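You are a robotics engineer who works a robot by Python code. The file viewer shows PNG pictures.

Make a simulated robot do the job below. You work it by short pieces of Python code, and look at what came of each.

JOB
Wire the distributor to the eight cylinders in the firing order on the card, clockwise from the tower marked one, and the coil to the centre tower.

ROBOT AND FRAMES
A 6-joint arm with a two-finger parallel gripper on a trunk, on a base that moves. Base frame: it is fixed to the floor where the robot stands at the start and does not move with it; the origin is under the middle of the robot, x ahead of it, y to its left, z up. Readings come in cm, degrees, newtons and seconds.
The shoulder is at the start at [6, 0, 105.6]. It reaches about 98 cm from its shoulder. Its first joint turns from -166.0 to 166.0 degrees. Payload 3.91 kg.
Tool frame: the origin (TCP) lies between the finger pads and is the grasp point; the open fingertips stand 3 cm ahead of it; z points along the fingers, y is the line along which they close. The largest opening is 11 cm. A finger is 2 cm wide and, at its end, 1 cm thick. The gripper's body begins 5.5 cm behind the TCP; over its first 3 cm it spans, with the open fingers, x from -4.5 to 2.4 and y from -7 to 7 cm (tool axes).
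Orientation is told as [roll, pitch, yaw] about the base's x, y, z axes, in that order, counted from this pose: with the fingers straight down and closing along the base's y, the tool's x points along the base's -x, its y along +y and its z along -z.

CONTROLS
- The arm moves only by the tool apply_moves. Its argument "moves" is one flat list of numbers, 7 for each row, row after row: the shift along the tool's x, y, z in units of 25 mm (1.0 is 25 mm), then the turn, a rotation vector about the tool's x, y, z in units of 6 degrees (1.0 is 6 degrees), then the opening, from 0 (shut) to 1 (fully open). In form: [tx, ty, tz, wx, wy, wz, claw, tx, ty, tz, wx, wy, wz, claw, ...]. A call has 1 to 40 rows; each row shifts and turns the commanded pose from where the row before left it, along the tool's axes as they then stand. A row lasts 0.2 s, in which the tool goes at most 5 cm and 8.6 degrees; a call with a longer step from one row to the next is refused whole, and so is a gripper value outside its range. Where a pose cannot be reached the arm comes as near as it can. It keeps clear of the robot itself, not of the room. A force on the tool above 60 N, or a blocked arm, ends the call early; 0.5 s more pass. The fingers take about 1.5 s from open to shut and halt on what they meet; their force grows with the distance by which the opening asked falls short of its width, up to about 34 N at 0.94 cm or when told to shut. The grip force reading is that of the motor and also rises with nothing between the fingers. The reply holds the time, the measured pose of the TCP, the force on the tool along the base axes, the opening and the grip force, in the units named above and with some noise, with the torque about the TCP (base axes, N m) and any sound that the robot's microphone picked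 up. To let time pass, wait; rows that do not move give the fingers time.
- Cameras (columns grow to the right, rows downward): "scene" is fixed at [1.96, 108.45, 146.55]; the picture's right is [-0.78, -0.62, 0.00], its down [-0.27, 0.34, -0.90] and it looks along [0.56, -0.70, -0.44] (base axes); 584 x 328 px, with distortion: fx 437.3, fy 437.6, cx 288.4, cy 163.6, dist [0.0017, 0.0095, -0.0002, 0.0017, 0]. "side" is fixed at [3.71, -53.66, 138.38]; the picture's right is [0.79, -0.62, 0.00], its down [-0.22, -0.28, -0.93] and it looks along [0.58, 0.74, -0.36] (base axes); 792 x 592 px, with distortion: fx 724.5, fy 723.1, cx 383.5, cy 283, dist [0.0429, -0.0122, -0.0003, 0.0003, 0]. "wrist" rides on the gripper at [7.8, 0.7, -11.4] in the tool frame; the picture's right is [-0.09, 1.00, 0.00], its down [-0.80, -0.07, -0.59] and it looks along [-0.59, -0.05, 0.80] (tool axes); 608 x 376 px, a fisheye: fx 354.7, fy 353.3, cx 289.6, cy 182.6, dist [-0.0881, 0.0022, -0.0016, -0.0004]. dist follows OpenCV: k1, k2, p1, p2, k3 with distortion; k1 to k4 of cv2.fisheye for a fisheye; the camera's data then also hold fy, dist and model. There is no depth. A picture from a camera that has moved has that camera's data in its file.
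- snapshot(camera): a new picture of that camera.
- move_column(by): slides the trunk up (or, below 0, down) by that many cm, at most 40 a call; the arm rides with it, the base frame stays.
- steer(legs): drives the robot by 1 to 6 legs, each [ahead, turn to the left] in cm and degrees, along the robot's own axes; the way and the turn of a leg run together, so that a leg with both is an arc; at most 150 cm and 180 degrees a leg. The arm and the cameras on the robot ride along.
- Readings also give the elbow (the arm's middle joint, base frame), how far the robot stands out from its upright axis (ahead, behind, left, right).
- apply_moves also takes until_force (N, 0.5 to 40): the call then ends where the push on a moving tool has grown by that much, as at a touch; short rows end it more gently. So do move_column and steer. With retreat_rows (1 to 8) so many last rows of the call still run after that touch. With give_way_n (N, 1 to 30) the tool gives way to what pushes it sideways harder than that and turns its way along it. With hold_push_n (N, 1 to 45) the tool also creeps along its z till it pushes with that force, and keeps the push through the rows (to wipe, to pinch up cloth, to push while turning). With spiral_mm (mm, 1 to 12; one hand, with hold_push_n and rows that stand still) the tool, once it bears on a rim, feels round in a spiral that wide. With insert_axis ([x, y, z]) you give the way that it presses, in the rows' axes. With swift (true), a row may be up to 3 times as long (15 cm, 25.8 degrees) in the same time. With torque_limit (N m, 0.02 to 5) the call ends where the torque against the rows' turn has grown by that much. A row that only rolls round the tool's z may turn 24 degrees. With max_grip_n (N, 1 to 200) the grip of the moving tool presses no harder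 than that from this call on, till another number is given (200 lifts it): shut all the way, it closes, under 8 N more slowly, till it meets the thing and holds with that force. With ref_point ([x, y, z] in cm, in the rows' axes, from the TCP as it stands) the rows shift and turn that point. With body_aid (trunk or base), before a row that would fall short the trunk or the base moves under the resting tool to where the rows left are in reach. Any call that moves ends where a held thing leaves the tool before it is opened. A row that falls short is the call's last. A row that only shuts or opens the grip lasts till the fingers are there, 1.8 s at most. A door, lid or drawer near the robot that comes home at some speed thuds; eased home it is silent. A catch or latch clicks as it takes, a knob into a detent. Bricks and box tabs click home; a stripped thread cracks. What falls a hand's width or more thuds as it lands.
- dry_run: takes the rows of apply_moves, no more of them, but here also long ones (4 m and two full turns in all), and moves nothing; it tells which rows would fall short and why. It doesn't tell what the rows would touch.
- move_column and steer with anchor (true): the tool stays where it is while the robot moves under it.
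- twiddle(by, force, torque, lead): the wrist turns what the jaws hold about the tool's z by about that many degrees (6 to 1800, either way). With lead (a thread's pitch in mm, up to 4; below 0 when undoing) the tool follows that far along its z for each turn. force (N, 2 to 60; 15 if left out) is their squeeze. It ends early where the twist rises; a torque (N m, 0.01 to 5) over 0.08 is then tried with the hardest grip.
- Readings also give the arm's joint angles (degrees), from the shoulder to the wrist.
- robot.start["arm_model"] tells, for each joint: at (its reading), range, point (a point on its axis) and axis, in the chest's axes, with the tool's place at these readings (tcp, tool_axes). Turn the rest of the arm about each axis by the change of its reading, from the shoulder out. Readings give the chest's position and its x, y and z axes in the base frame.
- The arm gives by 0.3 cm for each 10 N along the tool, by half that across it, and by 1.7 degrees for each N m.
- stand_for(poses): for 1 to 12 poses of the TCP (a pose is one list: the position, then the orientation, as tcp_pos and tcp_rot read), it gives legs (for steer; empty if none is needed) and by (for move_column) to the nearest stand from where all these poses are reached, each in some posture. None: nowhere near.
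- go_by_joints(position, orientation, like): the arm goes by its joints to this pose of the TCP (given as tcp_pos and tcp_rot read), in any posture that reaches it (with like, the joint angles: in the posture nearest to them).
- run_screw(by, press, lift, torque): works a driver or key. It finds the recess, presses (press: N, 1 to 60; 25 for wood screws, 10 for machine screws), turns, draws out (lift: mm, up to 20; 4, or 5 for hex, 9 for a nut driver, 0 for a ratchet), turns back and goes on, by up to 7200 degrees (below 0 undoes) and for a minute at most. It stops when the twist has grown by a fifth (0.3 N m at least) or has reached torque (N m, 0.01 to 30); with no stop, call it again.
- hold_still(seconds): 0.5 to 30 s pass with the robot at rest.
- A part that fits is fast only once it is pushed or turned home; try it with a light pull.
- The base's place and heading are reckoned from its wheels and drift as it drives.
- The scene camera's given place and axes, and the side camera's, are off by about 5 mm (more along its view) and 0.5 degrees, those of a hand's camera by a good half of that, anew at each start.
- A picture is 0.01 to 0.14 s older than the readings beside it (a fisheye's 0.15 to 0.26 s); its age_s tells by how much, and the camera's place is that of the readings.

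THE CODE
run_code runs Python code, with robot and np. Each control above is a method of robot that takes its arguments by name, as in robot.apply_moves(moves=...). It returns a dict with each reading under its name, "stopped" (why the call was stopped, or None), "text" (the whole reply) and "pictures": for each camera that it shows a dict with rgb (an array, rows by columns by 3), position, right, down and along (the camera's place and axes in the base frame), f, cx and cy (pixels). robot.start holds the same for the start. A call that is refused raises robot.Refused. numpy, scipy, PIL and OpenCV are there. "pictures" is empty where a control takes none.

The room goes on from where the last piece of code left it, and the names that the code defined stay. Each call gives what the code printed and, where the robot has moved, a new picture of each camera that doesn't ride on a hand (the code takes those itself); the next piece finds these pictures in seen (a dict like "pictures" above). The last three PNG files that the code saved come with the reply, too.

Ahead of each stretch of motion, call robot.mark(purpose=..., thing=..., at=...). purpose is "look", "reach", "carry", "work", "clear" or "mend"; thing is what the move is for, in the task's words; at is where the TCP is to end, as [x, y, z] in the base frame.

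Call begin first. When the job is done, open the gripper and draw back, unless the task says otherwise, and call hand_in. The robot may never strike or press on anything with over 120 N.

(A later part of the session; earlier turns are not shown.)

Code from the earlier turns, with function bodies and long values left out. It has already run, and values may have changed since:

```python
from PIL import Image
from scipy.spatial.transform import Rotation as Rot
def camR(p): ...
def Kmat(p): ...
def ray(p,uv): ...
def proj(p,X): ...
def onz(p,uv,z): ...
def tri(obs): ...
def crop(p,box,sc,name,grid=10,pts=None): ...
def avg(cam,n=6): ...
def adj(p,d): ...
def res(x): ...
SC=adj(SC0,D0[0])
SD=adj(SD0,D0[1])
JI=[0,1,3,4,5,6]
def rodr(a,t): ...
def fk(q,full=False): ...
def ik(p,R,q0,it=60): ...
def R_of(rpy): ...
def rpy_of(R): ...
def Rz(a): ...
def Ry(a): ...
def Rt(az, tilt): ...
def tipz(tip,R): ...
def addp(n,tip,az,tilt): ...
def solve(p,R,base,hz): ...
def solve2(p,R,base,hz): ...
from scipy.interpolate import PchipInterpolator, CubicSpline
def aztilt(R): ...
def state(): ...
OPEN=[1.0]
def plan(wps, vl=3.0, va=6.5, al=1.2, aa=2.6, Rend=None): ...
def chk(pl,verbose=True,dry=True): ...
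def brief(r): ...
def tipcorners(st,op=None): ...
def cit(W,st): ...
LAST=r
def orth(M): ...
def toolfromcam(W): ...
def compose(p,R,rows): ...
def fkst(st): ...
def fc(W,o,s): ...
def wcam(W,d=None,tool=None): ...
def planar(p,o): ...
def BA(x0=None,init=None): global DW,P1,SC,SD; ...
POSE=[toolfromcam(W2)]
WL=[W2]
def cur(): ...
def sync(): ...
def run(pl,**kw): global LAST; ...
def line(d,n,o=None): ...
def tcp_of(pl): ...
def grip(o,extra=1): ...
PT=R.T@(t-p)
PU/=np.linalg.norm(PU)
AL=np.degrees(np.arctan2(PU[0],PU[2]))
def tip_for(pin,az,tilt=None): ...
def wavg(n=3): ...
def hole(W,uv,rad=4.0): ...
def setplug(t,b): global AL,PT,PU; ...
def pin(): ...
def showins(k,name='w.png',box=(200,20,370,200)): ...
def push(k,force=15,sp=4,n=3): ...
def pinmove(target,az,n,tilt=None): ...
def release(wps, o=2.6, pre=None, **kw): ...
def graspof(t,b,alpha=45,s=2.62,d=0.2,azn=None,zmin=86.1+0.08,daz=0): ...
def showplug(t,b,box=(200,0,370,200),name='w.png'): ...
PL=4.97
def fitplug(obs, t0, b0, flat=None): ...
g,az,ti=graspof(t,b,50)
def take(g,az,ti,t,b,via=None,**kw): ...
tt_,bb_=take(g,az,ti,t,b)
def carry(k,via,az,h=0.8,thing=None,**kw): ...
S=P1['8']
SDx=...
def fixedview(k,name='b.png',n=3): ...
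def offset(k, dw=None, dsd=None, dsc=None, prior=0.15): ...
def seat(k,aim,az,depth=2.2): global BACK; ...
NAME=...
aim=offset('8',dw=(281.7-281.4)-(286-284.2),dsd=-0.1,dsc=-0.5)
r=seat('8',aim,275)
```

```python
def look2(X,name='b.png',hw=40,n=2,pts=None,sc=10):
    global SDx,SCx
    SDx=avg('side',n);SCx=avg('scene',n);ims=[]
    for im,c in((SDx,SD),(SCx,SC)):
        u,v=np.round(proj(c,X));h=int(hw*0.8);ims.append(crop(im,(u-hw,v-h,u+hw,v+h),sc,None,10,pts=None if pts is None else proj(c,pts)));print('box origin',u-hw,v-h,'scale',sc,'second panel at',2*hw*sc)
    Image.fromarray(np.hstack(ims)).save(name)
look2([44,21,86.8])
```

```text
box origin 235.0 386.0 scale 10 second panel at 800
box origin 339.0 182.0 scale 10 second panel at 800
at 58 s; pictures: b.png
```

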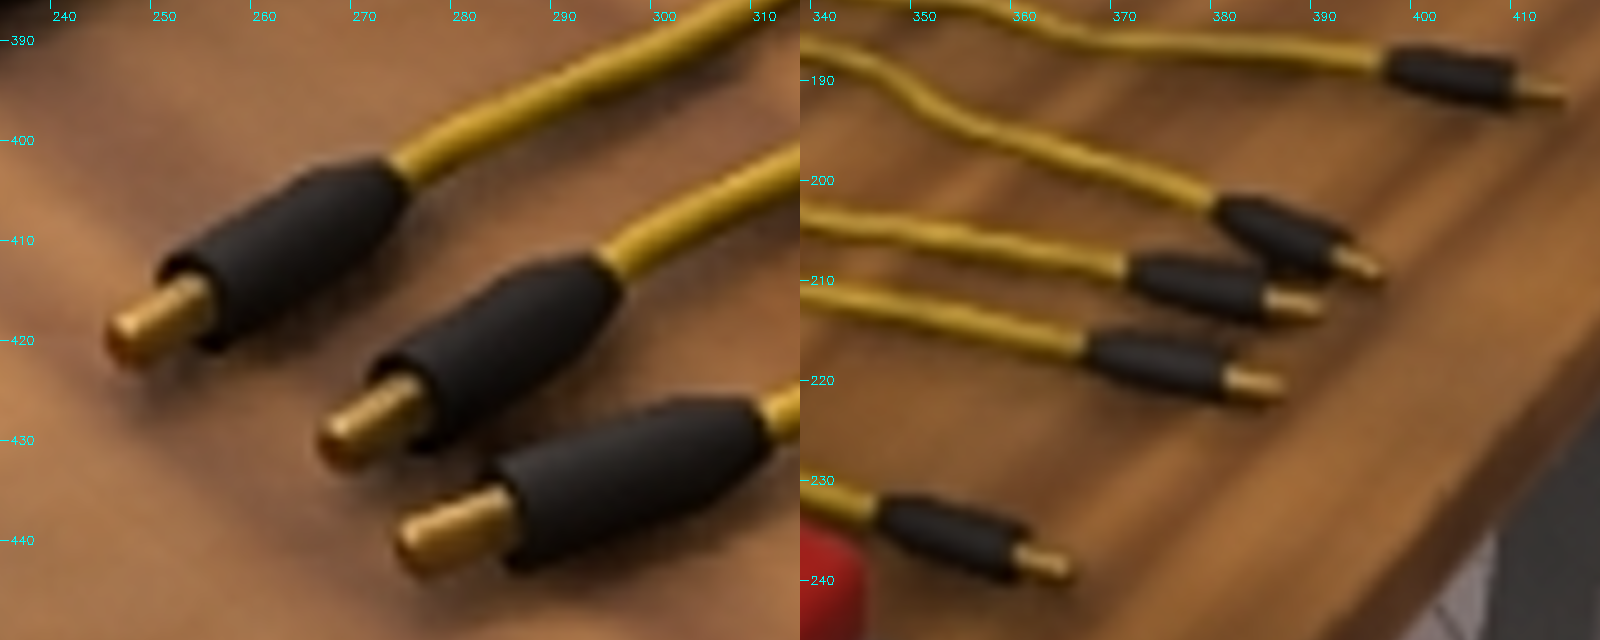

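```python
def fit2(sdt,sdb,sct,scb,flat=None):
    t0=tri([(SD,sdt),(SC,sct)])[0];b0=tri([(SD,sdb),(SC,scb)])[0]
    OBS[:]=[(SD,0,sdt,.8),(SD,PL,sdb,.7),(SC,0,sct,.8),(SC,PL,scb,.7)]
    return fitplug(OBS,t0,b0,flat)
OBS=[]
t,b=fit2((247.5,420.3),(275,403.8),(387,220.8),(367.6,216.7))
g,az,ti=graspof(t,b,43,azn=200)
def release(wps,o=2.6,**kw):
    # ease the push, open in place, then follow the path
    OPEN[0]=o/11;pl=plan(wps,**kw);chk(pl,dry=False)
    pl['rows']=np.r_[[np.r_[cur()[1].T@np.array([0,0,BACK])/2.5,0,0,0,0]],[np.r_[np.zeros(6),o/11]],pl['rows'],[np.r_[np.zeros(6),pl['o']]]];return pl
def split(pl,n):
    a=dict(pl,rows=pl['rows'][:n],poses=None);b=dict(pl,rows=pl['rows'][n:]);return a,b
def backoff(d=4):
    tip0,az0,t0=state();return (tip0-cur()[1][:,2]*d,az0,t0)
def leave(pl,thing_done,thing_next,g,az,ti,n=5):
    # one flowing motion; the marks change where the fingers are clear
    global LAST
    a,b=split(pl,n)
    robot.mark(purpose='clear',thing=thing_done,at=[float(v) for v in pl['poses'][n-3][0]])
    r=robot.apply_moves(moves=a['rows'].ravel().tolist());LAST=r
    if r['stopped']: sync();brief(r);return r
    ex=[l for l in r['text'].split('\n') if 'heard' in l]
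    if ex: print(ex)
    robot.mark(purpose='reach',thing=thing_next,at=(g-3*Rt(az,ti)[:,2]).tolist())
    return run(b)
pl=release([backoff(4),((54,33,100),235,-5,3.0),(g+[0.8,0.2,3.5],az,ti)])
leave(pl,'first lead, seated in cylinder 8','second lead, plug for the distributor',g,az,ti);showplug(t,b)
```

```text
tip [40.94 22.81 86.81] back [45.74 24.08 86.88] res [ 0.2 -0.2 -0.4  0.4 -0.   0.3 -0.3 -0.7  0. ]
grasp [43.47 23.48 86.9 ] az 194.8 tilt 46.2 pitch 0.8 depth -0.06
rows 23 qmin [   2.   -1.  105.  -15.   57. -129.] qmax [ 12.  25. 118.  54.  85. -14.] maxstep [3. 4. 3. 6. 4. 9.] end [  8.  23. 117. -15.  85. -14.] ikerr 0.000
t 64.7 tip [44.16 23.63 90.99] az 195.0 tilt 46.9 F [0.1, 0.7, 1.0] open 2.98 grip 0.0 q [7.6, 22.6, 0.0, 116.4, -15.7, 86.0, -13.3] stopped None
  >> ["joints allow a turn about the tool's z of: [180.0, -160.0]"]
  err [-0.1  -0.02  0.56] [-0.63  0.56  0.23]
proj [[288.5, 101.4], [293.4, 184.4]]
at 65 s; pictures: scene, side, w.png
```

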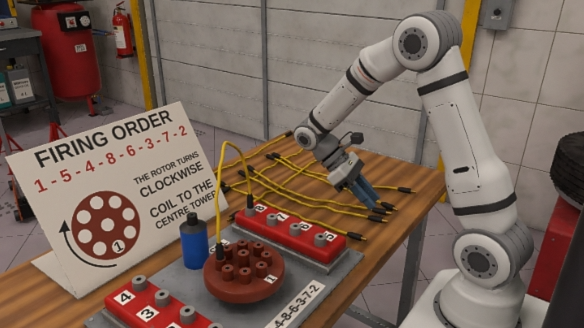

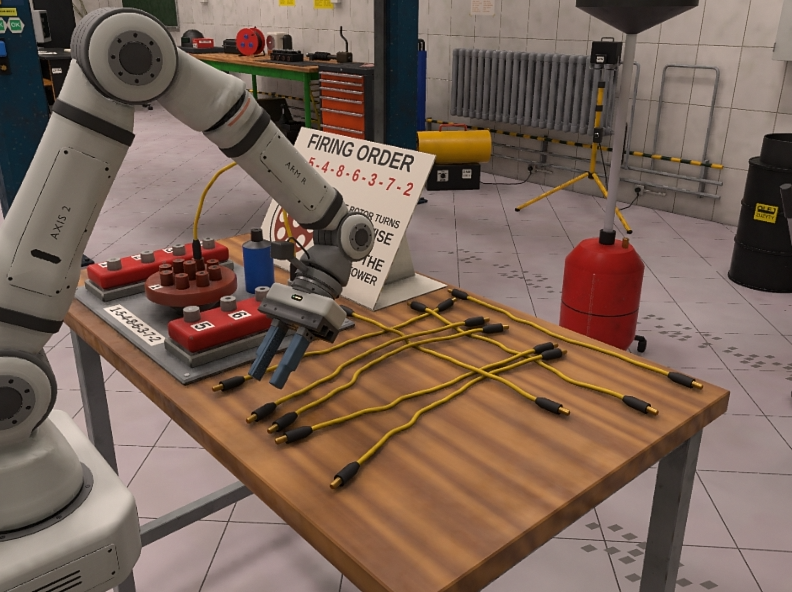

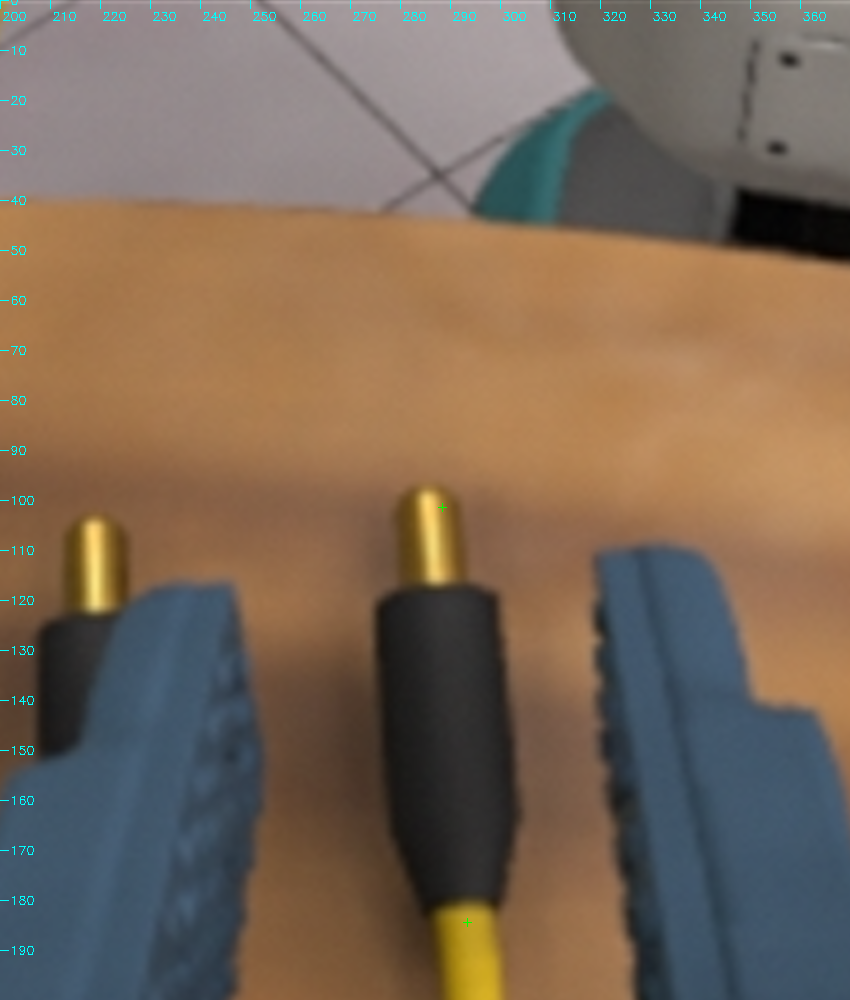

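```python
def release(wps,o=2.6,**kw):
    # ease the push, open in place, then follow the path (planned from the commanded pose)
    p,R=CMD[0];POSE[0]=(p+[0,0,BACK],R)
    OPEN[0]=o/11;pl=plan(wps,**kw);chk(pl,dry=False)
    pl['rows']=np.r_[[np.r_[R.T@np.array([0,0,BACK])/2.5,0,0,0,0]],[np.r_[np.zeros(6),o/11]],pl['rows'],[np.r_[np.zeros(6),pl['o']]]];return pl
CMD=[None]
def seat(k,aim,az,depth=2.2):
    global BACK
    robot.mark(purpose='work',thing='push the plug home in '+NAME[k],at=(cur()[0]+aim-[0,0,1.4]-pin()).tolist())
    pl=pinmove(aim+[0,0,0.25],az,3);r=run(pl);print('  off',pin()-aim)
    pl=pinmove(aim-[0,0,depth],az,7);r=run(pl,until_force=28);print('pin-socket',pin()-aim)
    if r['stopped']: BACK=0;CMD[0]=cur()
    else: BACK=depth+(pin()-aim)[2]-0.1;CMD[0]=pl['poses'][-1]
    return r
def refit(wt,wb,t,b,flat=None):
    c=wcam(WL[0]);return fitplug(OBS+[(c,0,wt,.5),(c,PL,wb,.5)],t,b,flat)
t,b=refit((285.7,98),(293.2,181.4),t,b,0.1)
g,az,ti=graspof(t,b,44,zmin=86.2)
tt_,bb_=take(g,az,ti,t,b,until_force=4);print(tt_,bb_);showplug(t,b,(200,30,370,220))
```

```text
tip [40.82 22.63 86.93] back [45.59 24.03 86.91] res [-0.1 -0.  -1.6  0.8  1.  -0.4  0.6 -0.7  0.1  0.7 -0.2  0.  -0.   1.   0.6]
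grasp [43.33 23.37 86.92] az 196.4 tilt 46.1 pitch -0.1 depth -0.00
t 66.7 tip [43.4  23.49 86.89] az 196.0 tilt 46.5 F [0.2, 0.5, -0.1] open 2.98 grip 0.0 q [7.9, 26.1, 0.0, 119.4, -16.6, 79.2, -12.4] stopped None
  >> ["joints allow a turn about the tool's z of: [180.0, -160.0]"]
  err [ 0.08  0.12 -0.04] [-0.38  0.3  -0.4 ]
[ 1.89 -0.12  4.95] [-1.54 -0.08  1.35]
proj [[279.0, 78.2], [285.8, 181.8]]
at 67 s; pictures: scene, side, w.png
```

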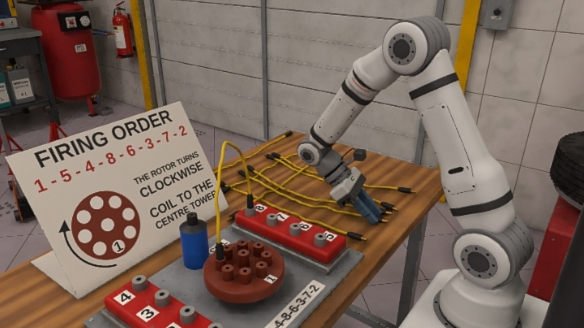

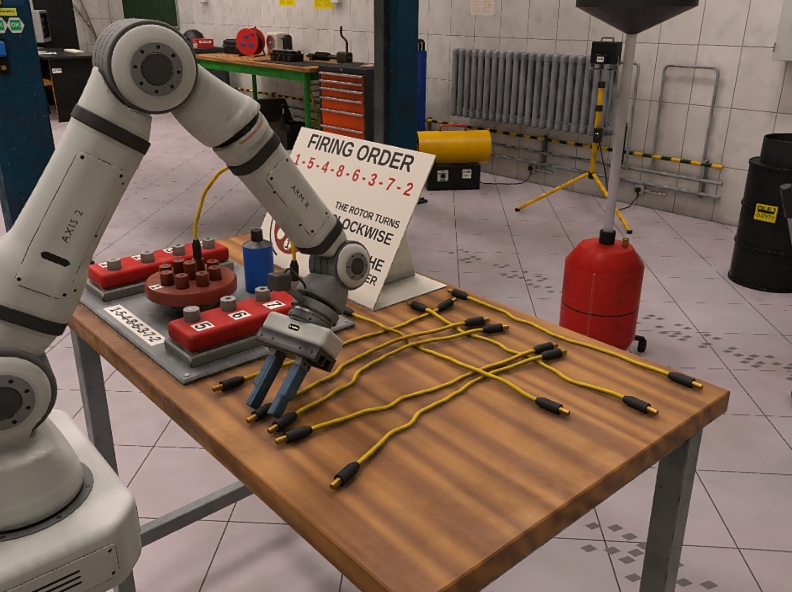

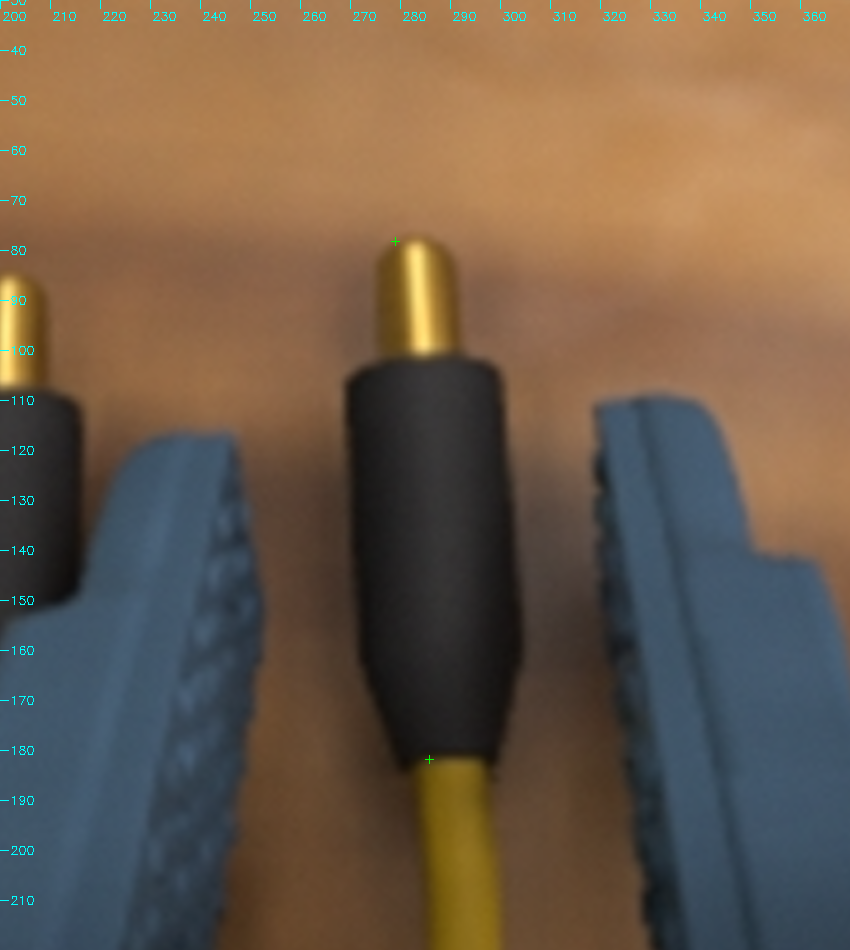

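```python
r=grip(0,1)
tt_[1]=bb_[1]=0.03;setplug(tt_,bb_)
S=P1['E']
if 1.2<r['opening']<1.5:
    pl=carry('E',[(g+[0,1,5],196,40),((42.5,37,100),195,10),((45,54,103.5),195,-28),(tip_for(S+[-2,-0.6,3],195),195,-AL)],195,thing='second lead to the fifth tower clockwise from one')
    run(pl);WL[0]=wavg(2);showins('E');fixedview('E')
```

```text
t 67.5 tip [43.13 23.37 86.71] az 195.9 tilt 46.1 F [-1.0, 0.1, -0.1] open 1.37 grip 33.8 q [8.0, 25.7, 0.0, 119.8, -16.5, 78.8, -12.6] stopped None
  >> ['mean force: [-0.61, -0.35, 0.3]', "joints allow a turn about the tool's z of: [180.0, -160.0]"]
alpha 43.599295979578116
rows 20 qmin [-47. -19. 120. -67.  22. -15.] qmax [  8.  26. 133.  -0.  81.  88.] maxstep [ 6.  6.  2. 11.  6. 12.] end [-44.   2. 129. -67.  22.  88.] ikerr 0.000
every row is in reach
t 72.2 tip [55.92 62.6  98.21] az 195.3 tilt -43.3 F [-0.5, 0.3, -0.4] open 1.36 grip 33.6 q [-43.4, 2.2, 0.0, 129.0, -65.6, 22.0, 86.3] stopped None
  >> ["joints allow a turn about the tool's z of: [80.0, -260.0]"]
  err [ 0.21 -0.04 -0.11] [-0.25  0.2   0.27]
pin-socket [ 0.19 -0.05  0.68]
[[212.83, 256.9], [212.06, 260.62]]
[[225.52, 243.8], [226.21, 247.14]]
at 74 s; pictures: scene, side, w.png, b.png
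```

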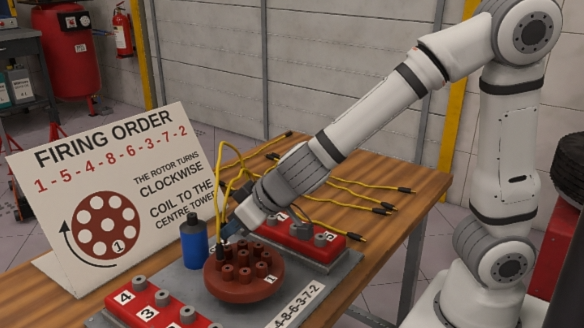

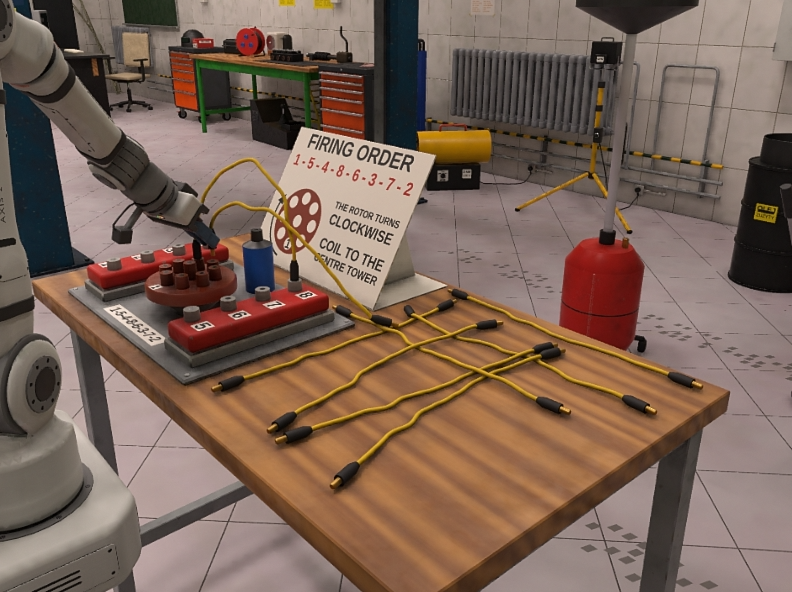

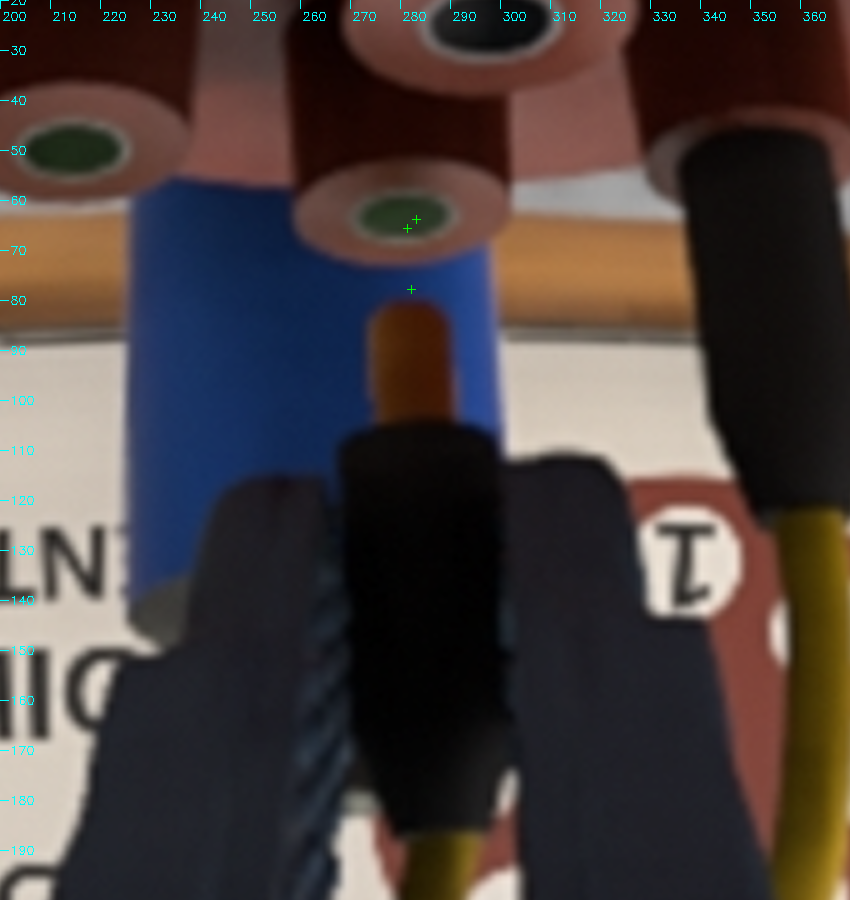

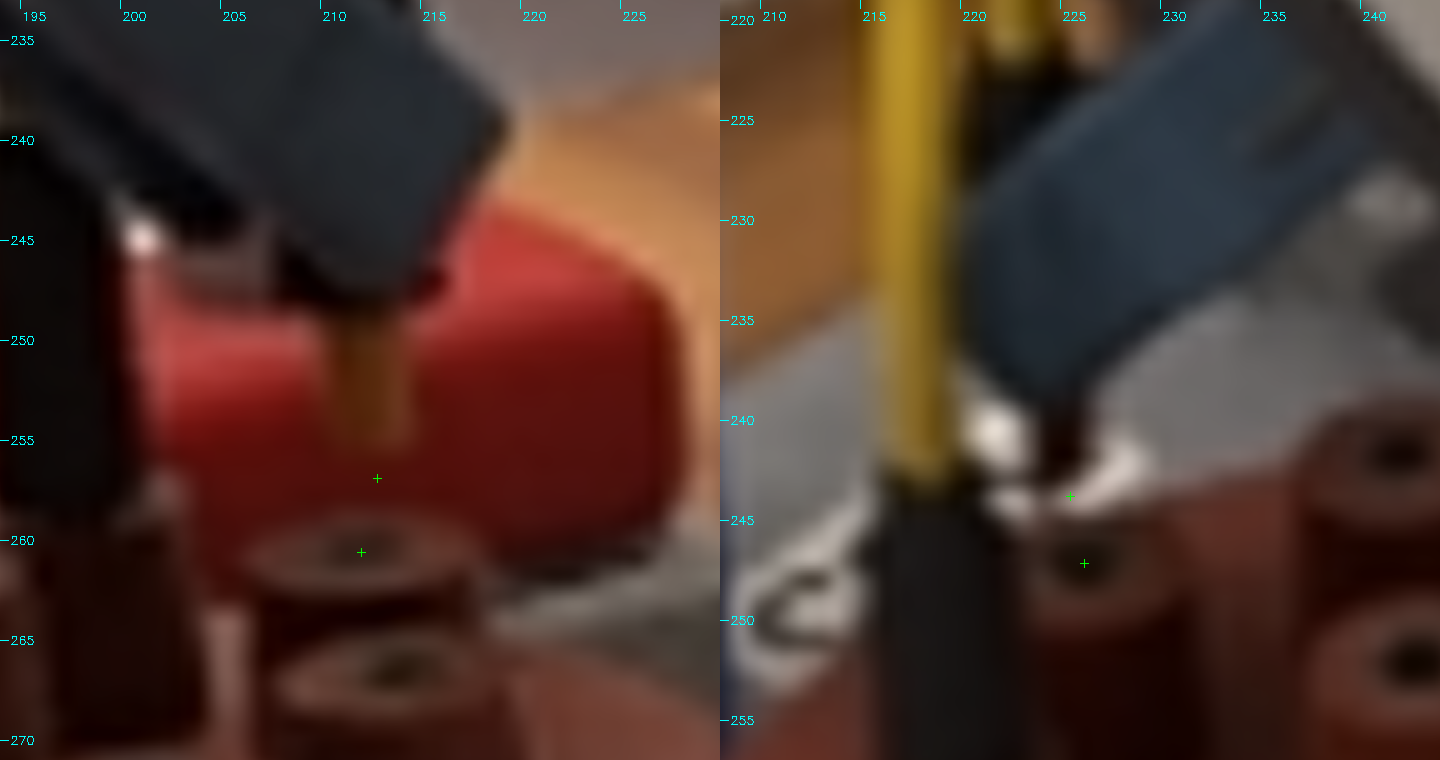

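```python
def slide(vtip):
    # shift the plug along its axis so that the tip matches the wrist picture's row
    global PT
    c=wcam(WL[0]);p,R=cur();v0=proj(c,p+R@PT)[1];v1=proj(c,p+R@(PT+0.1*PU))[1]
    d=(vtip-v0)/(v1-v0)*0.1;PT=PT+d*PU;print('slide',round(d,2))
aim=offset('E',dw=2.1,dsd=-0.47,dsc=-0.27);slide(80.8)
r=seat('E',aim,195);showins('E');look2([73,36,87],hw=45,sc=9)
```

```text
delta [-0.04  0.09] true offset [0.15 0.04]
slide -0.17
t 74.9 tip [55.68 62.7  97.7 ] az 195.3 tilt -43.9 F [0.7, 0.8, -0.3] open 1.36 grip 33.7 q [-43.7, 2.5, 0.0, 129.9, -69.6, 21.5, 90.8] stopped None
  >> ["joints allow a turn about the tool's z of: [80.0, -260.0]"]
  err [-0.09  0.14  0.08] [ 0.13 -0.24  0.32]
  off [-0.07  0.17  0.34]
t 76.9 tip [55.69 62.63 95.96] az 194.9 tilt -44.3 F [0.1, 1.3, 13.3] open 1.36 grip 33.8 q [-43.8, 4.4, 0.0, 131.5, -79.6, 21.0, 101.7] stopped None
  >> ["joints allow a turn about the tool's z of: [70.0, -270.0]", 'heard: snap']
  err [-0.09  0.07  0.78] [ 0.36 -0.61 -0.08]
pin-socket [-0.04  0.1  -1.4 ]
pin-socket [-0.    0.01 -1.4 ]
box origin 334.0 288.0 scale 9 second panel at 810
box origin 211.0 163.0 scale 9 second panel at 810
at 77 s; pictures: scene, side, w.png, b.png
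```

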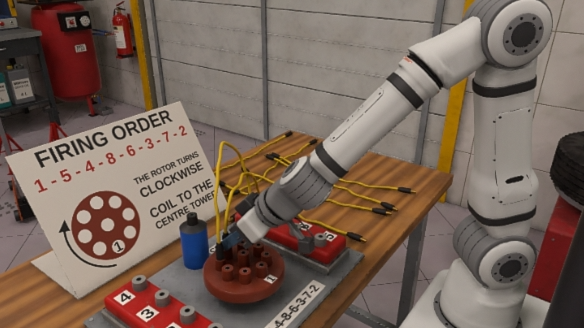

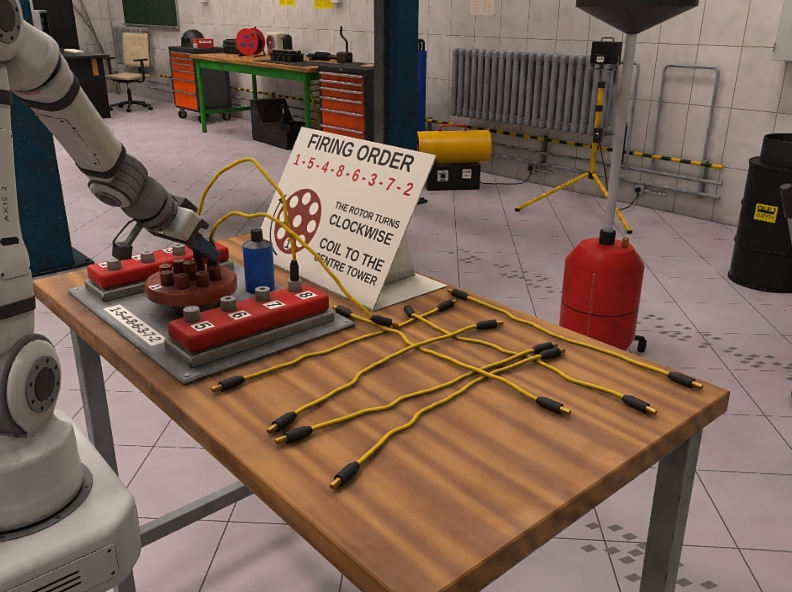

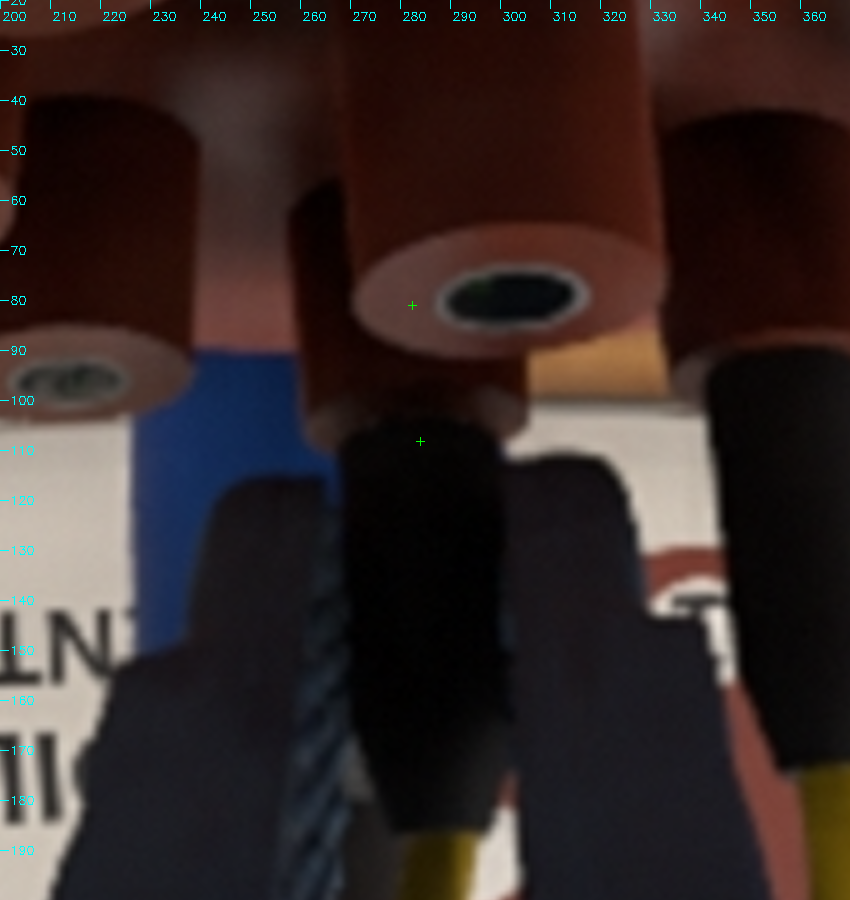

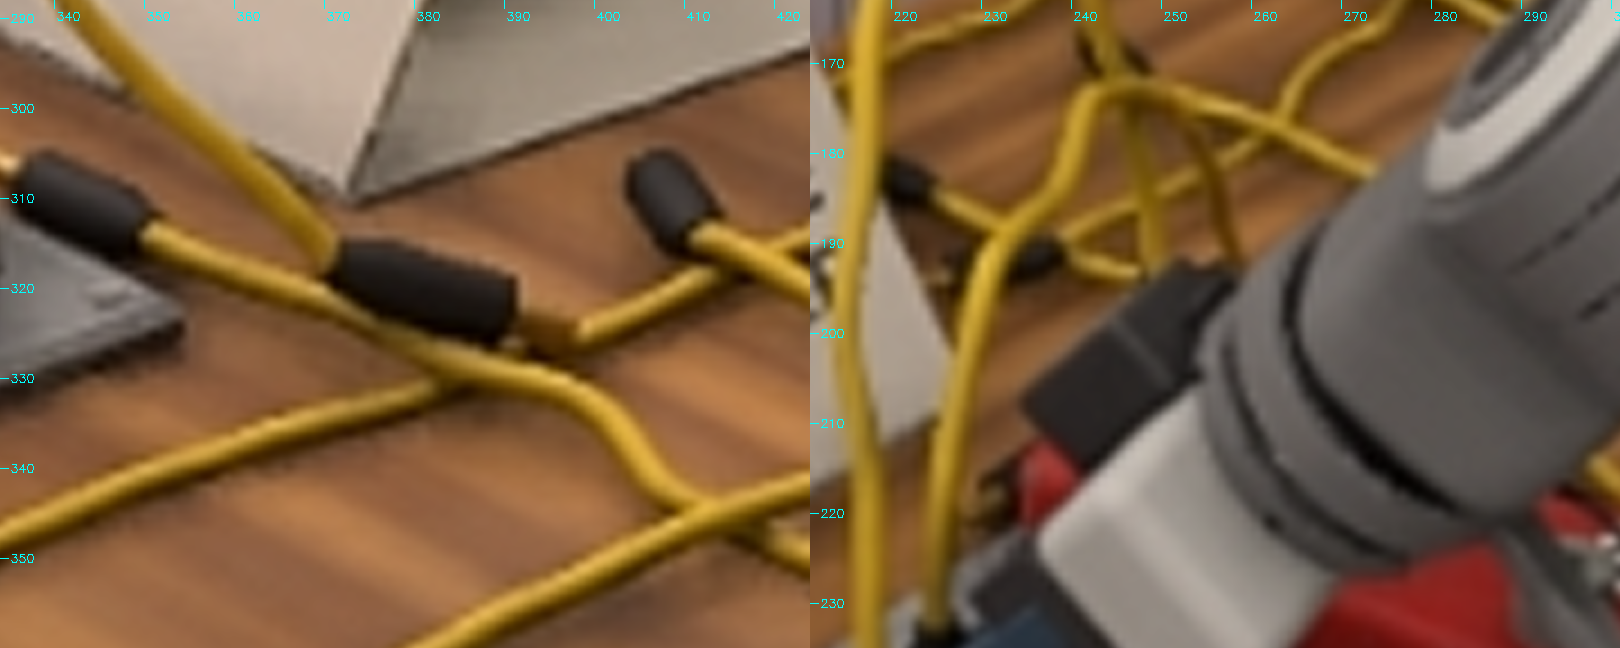

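```python
def fit1(sdt,sdb,zt):
    tt=onz(SD,sdt,zt);d=ray(SD,sdb);o=SD['position'];s=(tt-o)@d;h=np.sqrt(max(0,PL**2-np.linalg.norm(o+s*d-tt)**2));out=[]
    for sg in(-1,1): bb=o+(s+sg*h)*d;uu=(tt-bb)/PL;print(tt,bb,np.degrees(np.arctan2(uu[1],uu[0])).round(),np.degrees(np.arcsin(uu[2])).round());out.append(bb)
    OBS[:]=[(SD,0,sdt,.8),(SD,PL,sdb,.7)]
    return tt,out
t,bs=fit1((397.5,325.7),(371,317),86.7);b=bs[0]*0.5+bs[1]*0.5
g,az,ti=graspof(t,b,55,azn=330)
pl=release([backoff(4),((48.5,55,106),220,-32,3.0),((56,41,107),275,-10),((68,34.5,99),az-10,ti-8),(g+[-0.5,0.2,5],az,ti)],o=2.3)
```

```text
[75.4  34.01 86.7 ] [71.38 36.16 88.67] -28.0 -23.0
[75.4  34.01 86.7 ] [72.95 38.26 87.51] -60.0 -9.0
grasp [73.58 35.82 87.27] az 315.3 tilt 18.0 pitch 17.0 depth 0.20
rows 26 qmin [ -46.  -17.   97.  -80.   21. -116.] qmax [ -3.  25. 133.  21.  74. 102.] maxstep [ 5.  5.  3. 21.  6. 28.] end [  -7.   25.   98.  -20.   48. -115.] ikerr 0.000
at 77 s; pictures: none, as the robot has not moved
```

```python
def plan(wps,vl=3.0,va=6.5,vq=12,Rend=None):
    p0,Rc=cur();tip,az,t=state()
    P=[np.r_[tip,az,t]];O=[OPEN[0]]
    for w in wps:
        P.append(np.r_[w[0],w[1],w[2]]);O.append(O[-1] if len(w)<4 or w[3] is None else w[3]/11)
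    P=np.array(P,float)
    d=np.maximum(np.linalg.norm(np.diff(P[:,:3],axis=0),axis=1)/vl,np.linalg.norm(np.diff(P[:,3:],axis=0),axis=1)/va)+1e-3
    s=np.r_[0,np.cumsum(d)];f=PchipInterpolator(s,P) if len(P)>2 else (lambda u:P[0]+np.multiply.outer(np.array(u)/s[-1],P[1]-P[0]))
    e0=Rot.from_matrix(Rt(az,t).T@Rc).as_rotvec()
    def pose(u):
        v=f(u);R=Rt(v[3],v[4])@Rot.from_rotvec(e0*max(0,1-u/s[1])).as_matrix()
        return v[:3]-3*R[:,2],R
    U=np.linspace(0,s[-1],200);PS=[pose(u) for u in U]
    Rch=np.array(LAST['chest axes']).T;pc=np.array(LAST['chest position']);q=np.array(LAST['joint angles'])[JI];Q=[]
    for p,R in PS: q,e=ik(Rch.T@(p-pc),Rch.T@R,q,12);Q.append(q)
    dq=np.abs(np.diff(Q,axis=0)).max(1)/vq
    c=np.array([max(np.linalg.norm(b[0]-a[0])/vl,np.degrees(Rot.from_matrix(a[1].T@b[1]).magnitude())/va) for a,b in zip(PS,PS[1:])]);c=np.maximum(c,dq);C=np.r_[0,np.cumsum(c+1e-9)]
    L=C[-1];n=1
    while True:
        v=np.minimum(1,np.minimum(np.arange(1,n+1),np.arange(n,0,-1))*0.38)
        if v.sum()>=L: break
        n+=1
    us=np.interp(np.cumsum(v)/v.sum()*L,C,U)
    rows=[];pp,RR=p0,Rc;out=[]
    for u in us:
        p,R=pose(u);o=float(np.clip(np.interp(u,s,O),0,1))
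        rows.append(np.r_[RR.T@(p-pp)/2.5,np.degrees(Rot.from_matrix(RR.T@R).as_rotvec())/6,o]);pp,RR=p,R;out.append((p,R))
    return dict(rows=np.array(rows),poses=out,az=P[-1,3],o=O[-1])
pl=release([backoff(4),((48.5,55,106),220,-32,3.0),((56,41,107),275,-10),((68,34.5,99),az-10,ti-8),(g+[-0.5,0.2,5],az,ti)],o=2.3)
leave(pl,'second lead, seated in its tower','second lead, plug for cylinder 6',g,az,ti,n=6);showplug(t,b,(170,0,400,200));look2(g,hw=30,sc=13)
```

```text
rows 30 qmin [ -46.  -17.   97.  -80.   21. -116.] qmax [ -3.  25. 133.  21.  74. 102.] maxstep [ 4.  4.  3.  9.  5. 12.] end [  -7.   25.   98.  -20.   48. -115.] ikerr 0.000
t 84.8 tip [72.84 36.02 92.09] az 315.0 tilt 17.8 F [-0.1, 0.2, 1.1] open 2.97 grip 0.0 q [-7.0, 24.9, 0.0, 98.3, -19.4, 47.7, -114.4] stopped None
  >> ["joints allow a turn about the tool's z of: [280.0, -50.0]"]
  err [-0.22  0.   -0.19] [ 0.06  0.23 -0.28]
proj [[276.9, 62.9], [283.0, 142.4]]
box origin 353.0 298.0 scale 13 second panel at 780
box origin 225.0 173.0 scale 13 second panel at 780
at 85 s; pictures: scene, side, w.png, b.png
```

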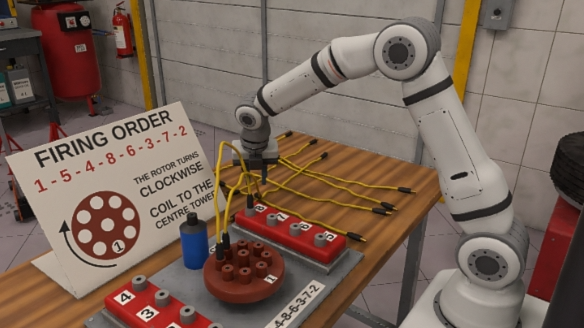

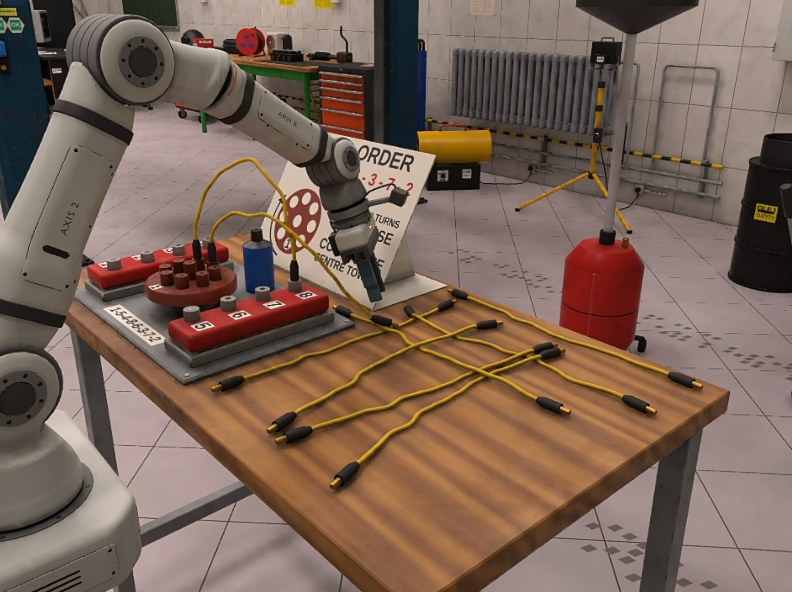

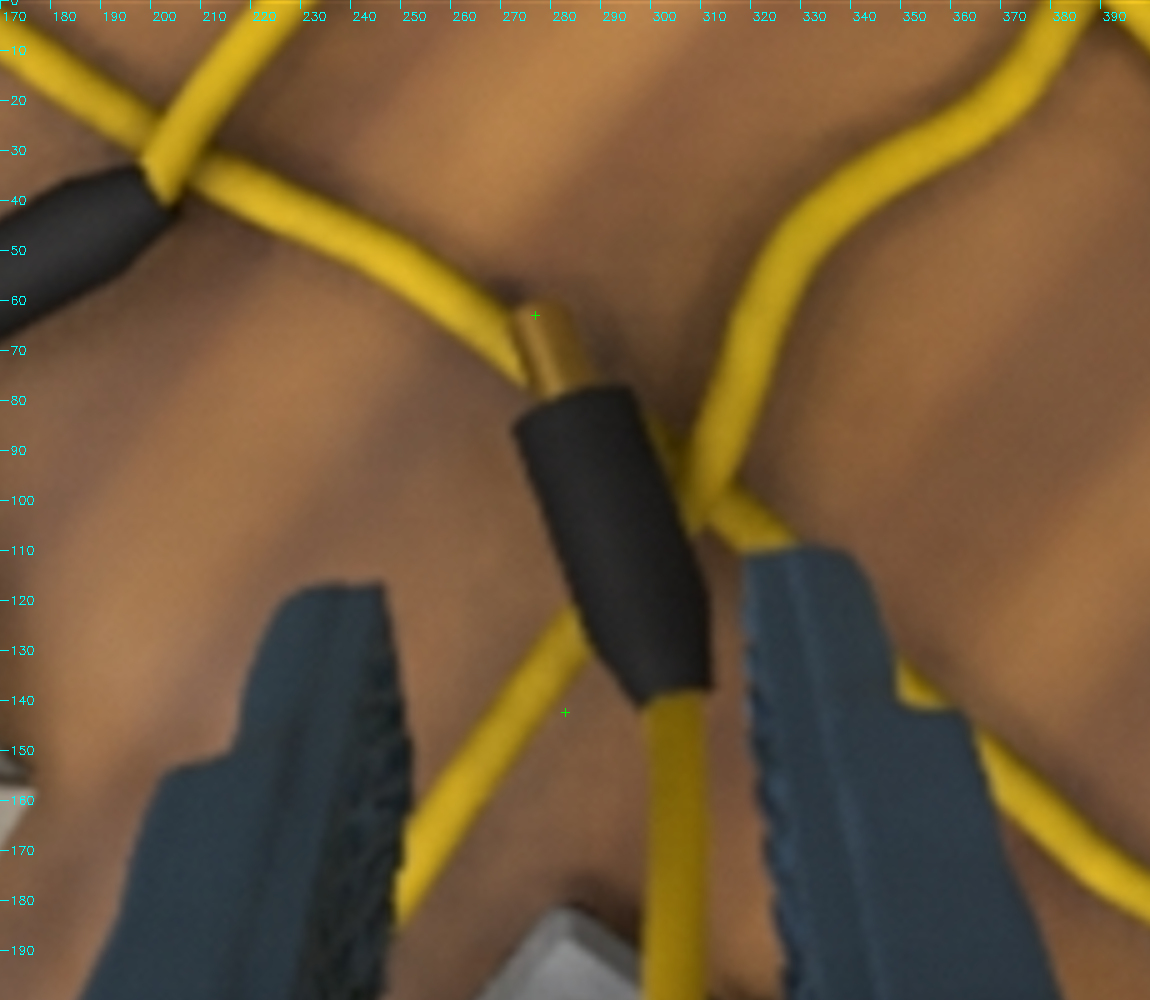

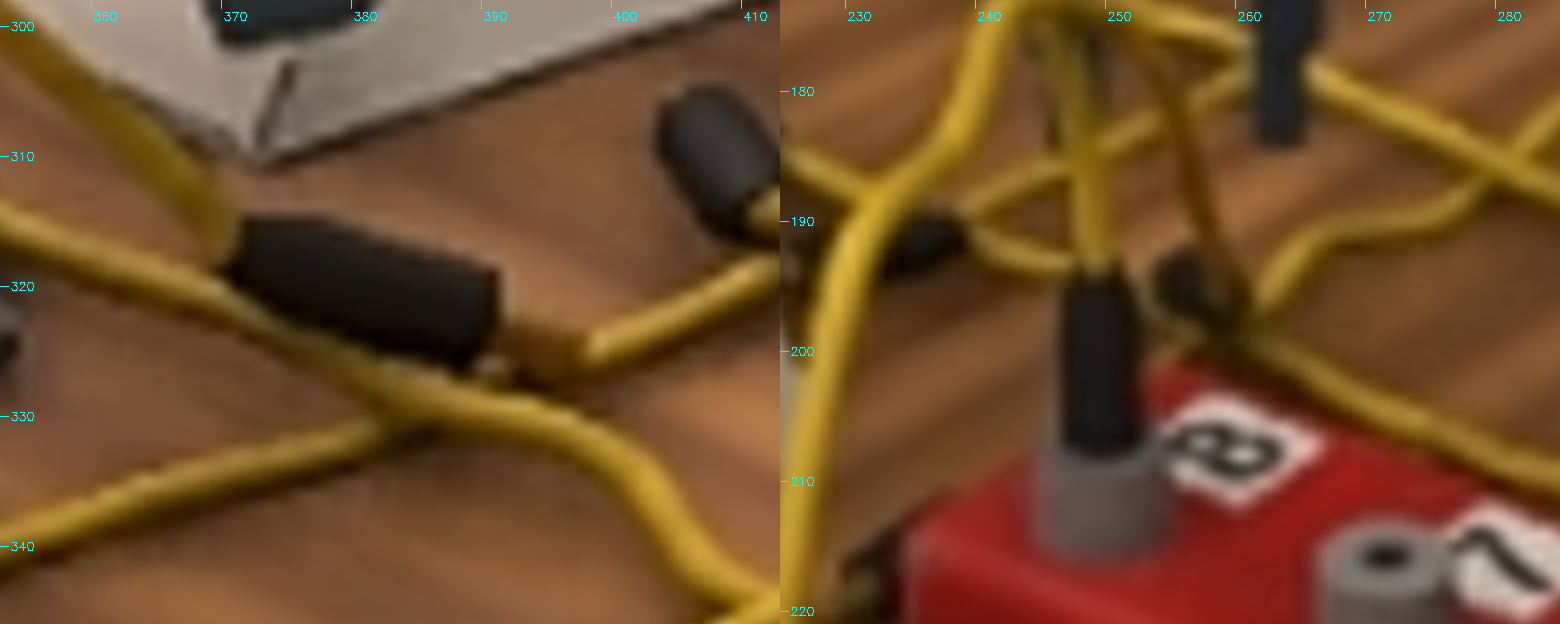

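```python
OBS[:]=[(SD,0,(397.7,325.7),.8),(SD,PL,(370.8,317.2),.7)]
t,b=refit((276.7,61.5),(305.3,139.7),t,b)
g,az,ti=graspof(t,b,55,zmin=87.2)
```

```text
tip [75.45 33.96 86.79] back [71.4  36.21 88.58] res [ 0.3 -0.6  0.2  0.3  0.2  0.3 -0.1 -0.2  0. ]
grasp [73.25 35.18 87.55] az 331.0 tilt 13.9 pitch 21.1 depth 0.20
at 85 s; pictures: none, as the robot has not moved
```

```python
g=g+[0,0,0.05]
tt_,bb_=take(g,az,ti,t,b,via=[(g+[-0.2,0.1,2.0],az,ti)],until_force=4);print(tt_,bb_);showplug(t,b,(200,30,370,220))
```

```text
t 87.3 tip [73.24 35.1  87.74] az 331.0 tilt 14.1 F [0.8, -0.2, 0.2] open 2.97 grip 0.1 q [-3.4, 28.0, 0.0, 100.3, -12.1, 40.6, -137.6] stopped None
  >> ["joints allow a turn about the tool's z of: [310.0, -30.0]"]
  err [-0.01 -0.07  0.14] [-0.13 -0.09 -0.01]
[ 2.18 -0.07  4.52] [-1.88 -0.07  1.66]
proj [[279.2, 75.3], [287.0, 183.8]]
at 87 s; pictures: scene, side, w.png
```

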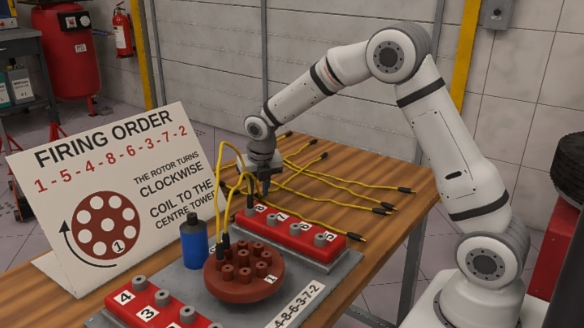

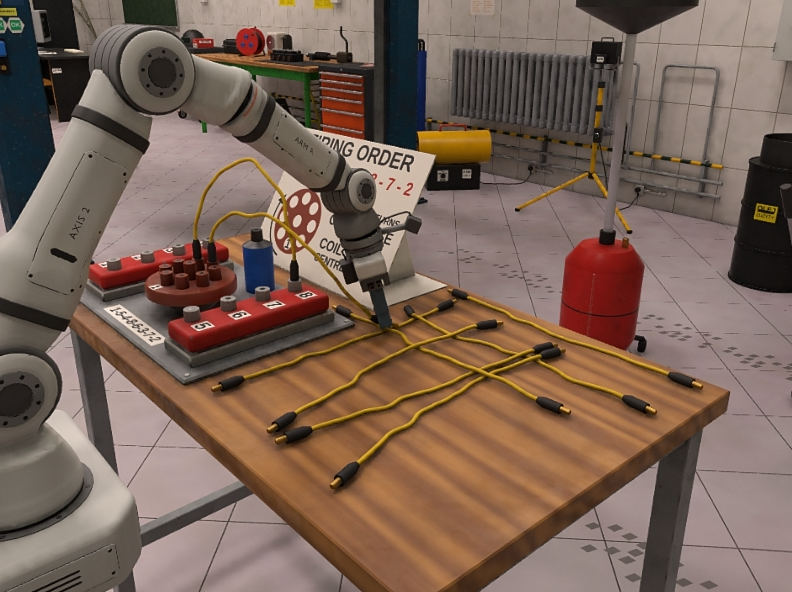

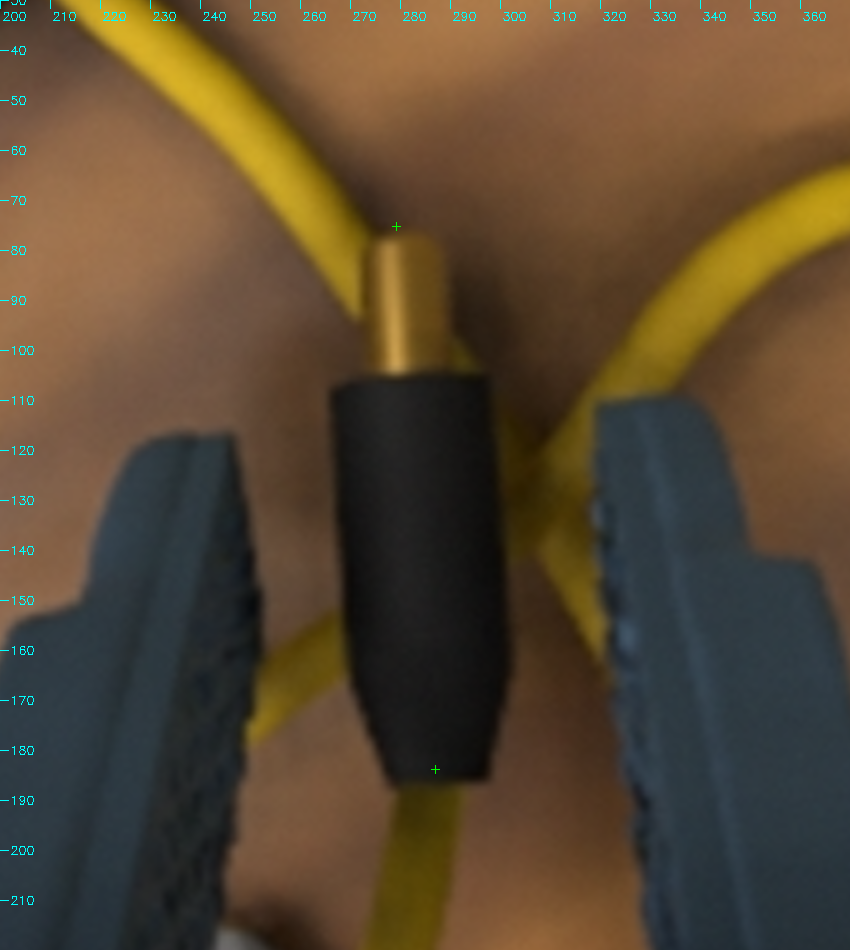

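```python
def close(t,b):
    r=grip(0,1);p,R=cur();a=R.T@(t-p);c=R.T@(b-p);a[1]=c[1]=0.02;setplug(a,c);print(a,c)
    return 1.2<r['opening']<1.5
ok=close(t,b)
S=P1['6']
pl=carry('6',[(g+[-0.5,0,5],328,8),((62,37,98),300,-22),(tip_for(S+[1.5,-2,3],272),272,-50)],268,thing='second lead to cylinder 6')
```

```text
t 88.1 tip [73.25 35.12 87.71] az 331.0 tilt 14.1 F [0.1, -1.1, 0.7] open 1.32 grip 33.7 q [-3.4, 28.0, 0.0, 100.3, -12.1, 40.6, -137.5] stopped None
  >> ['mean force: [-0.02, 0.11, 0.02]', "joints allow a turn about the tool's z of: [310.0, -30.0]"]
alpha 54.857271544068695
[2.19 0.02 4.49] [-1.87  0.02  1.63]
rows 18 qmin [  -3.    6.   90.  -12.   41. -141.] qmax [  11.   28.  132.   61.   77. -127.] maxstep [2. 2. 5. 6. 8. 4.] end [  10.    7.  132.   61.   68. -136.] ikerr 0.000
every row is in reach
at 88 s; pictures: scene, side
```

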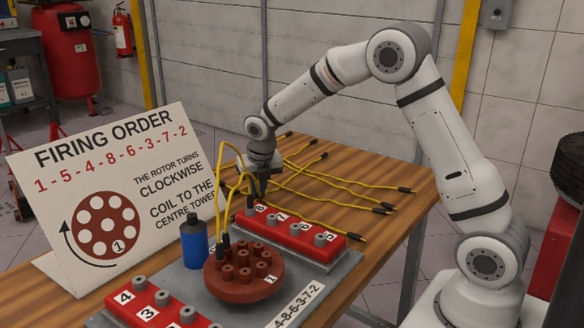

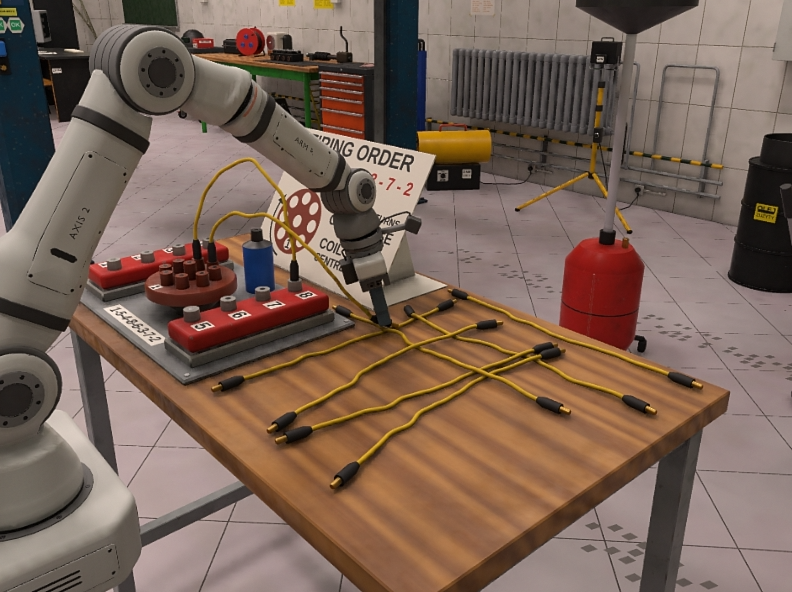

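```python
run(pl);WL[0]=wavg(2);showins('6');fixedview('6')
def nums(k):
    c=wcam(WL[0]);print('wrist pin, hole',proj(c,[pin(),P1[k]]).round(1).tolist())
nums('6')
```

```text
t 92.2 tip [50.82 47.12 97.46] az 268.1 tilt -54.6 F [-0.1, 0.4, -0.7] open 1.32 grip 33.7 q [10.1, 6.5, 0.0, 132.2, 60.9, 68.1, -135.0] stopped None
  >> ["joints allow a turn about the tool's z of: [300.0, -30.0]"]
  err [-0.08 -0.02  0.22] [-0.23  0.09  0.05]
pin-socket [-0.09 -0.03  1.01]
[[226.97, 292.39], [227.87, 298.01]]
[[295.29, 221.78], [294.83, 225.65]]
wrist pin, hole [[281.1, 75.1], [277.8, 55.6]]
at 92 s; pictures: scene, side, w.png, b.png
```

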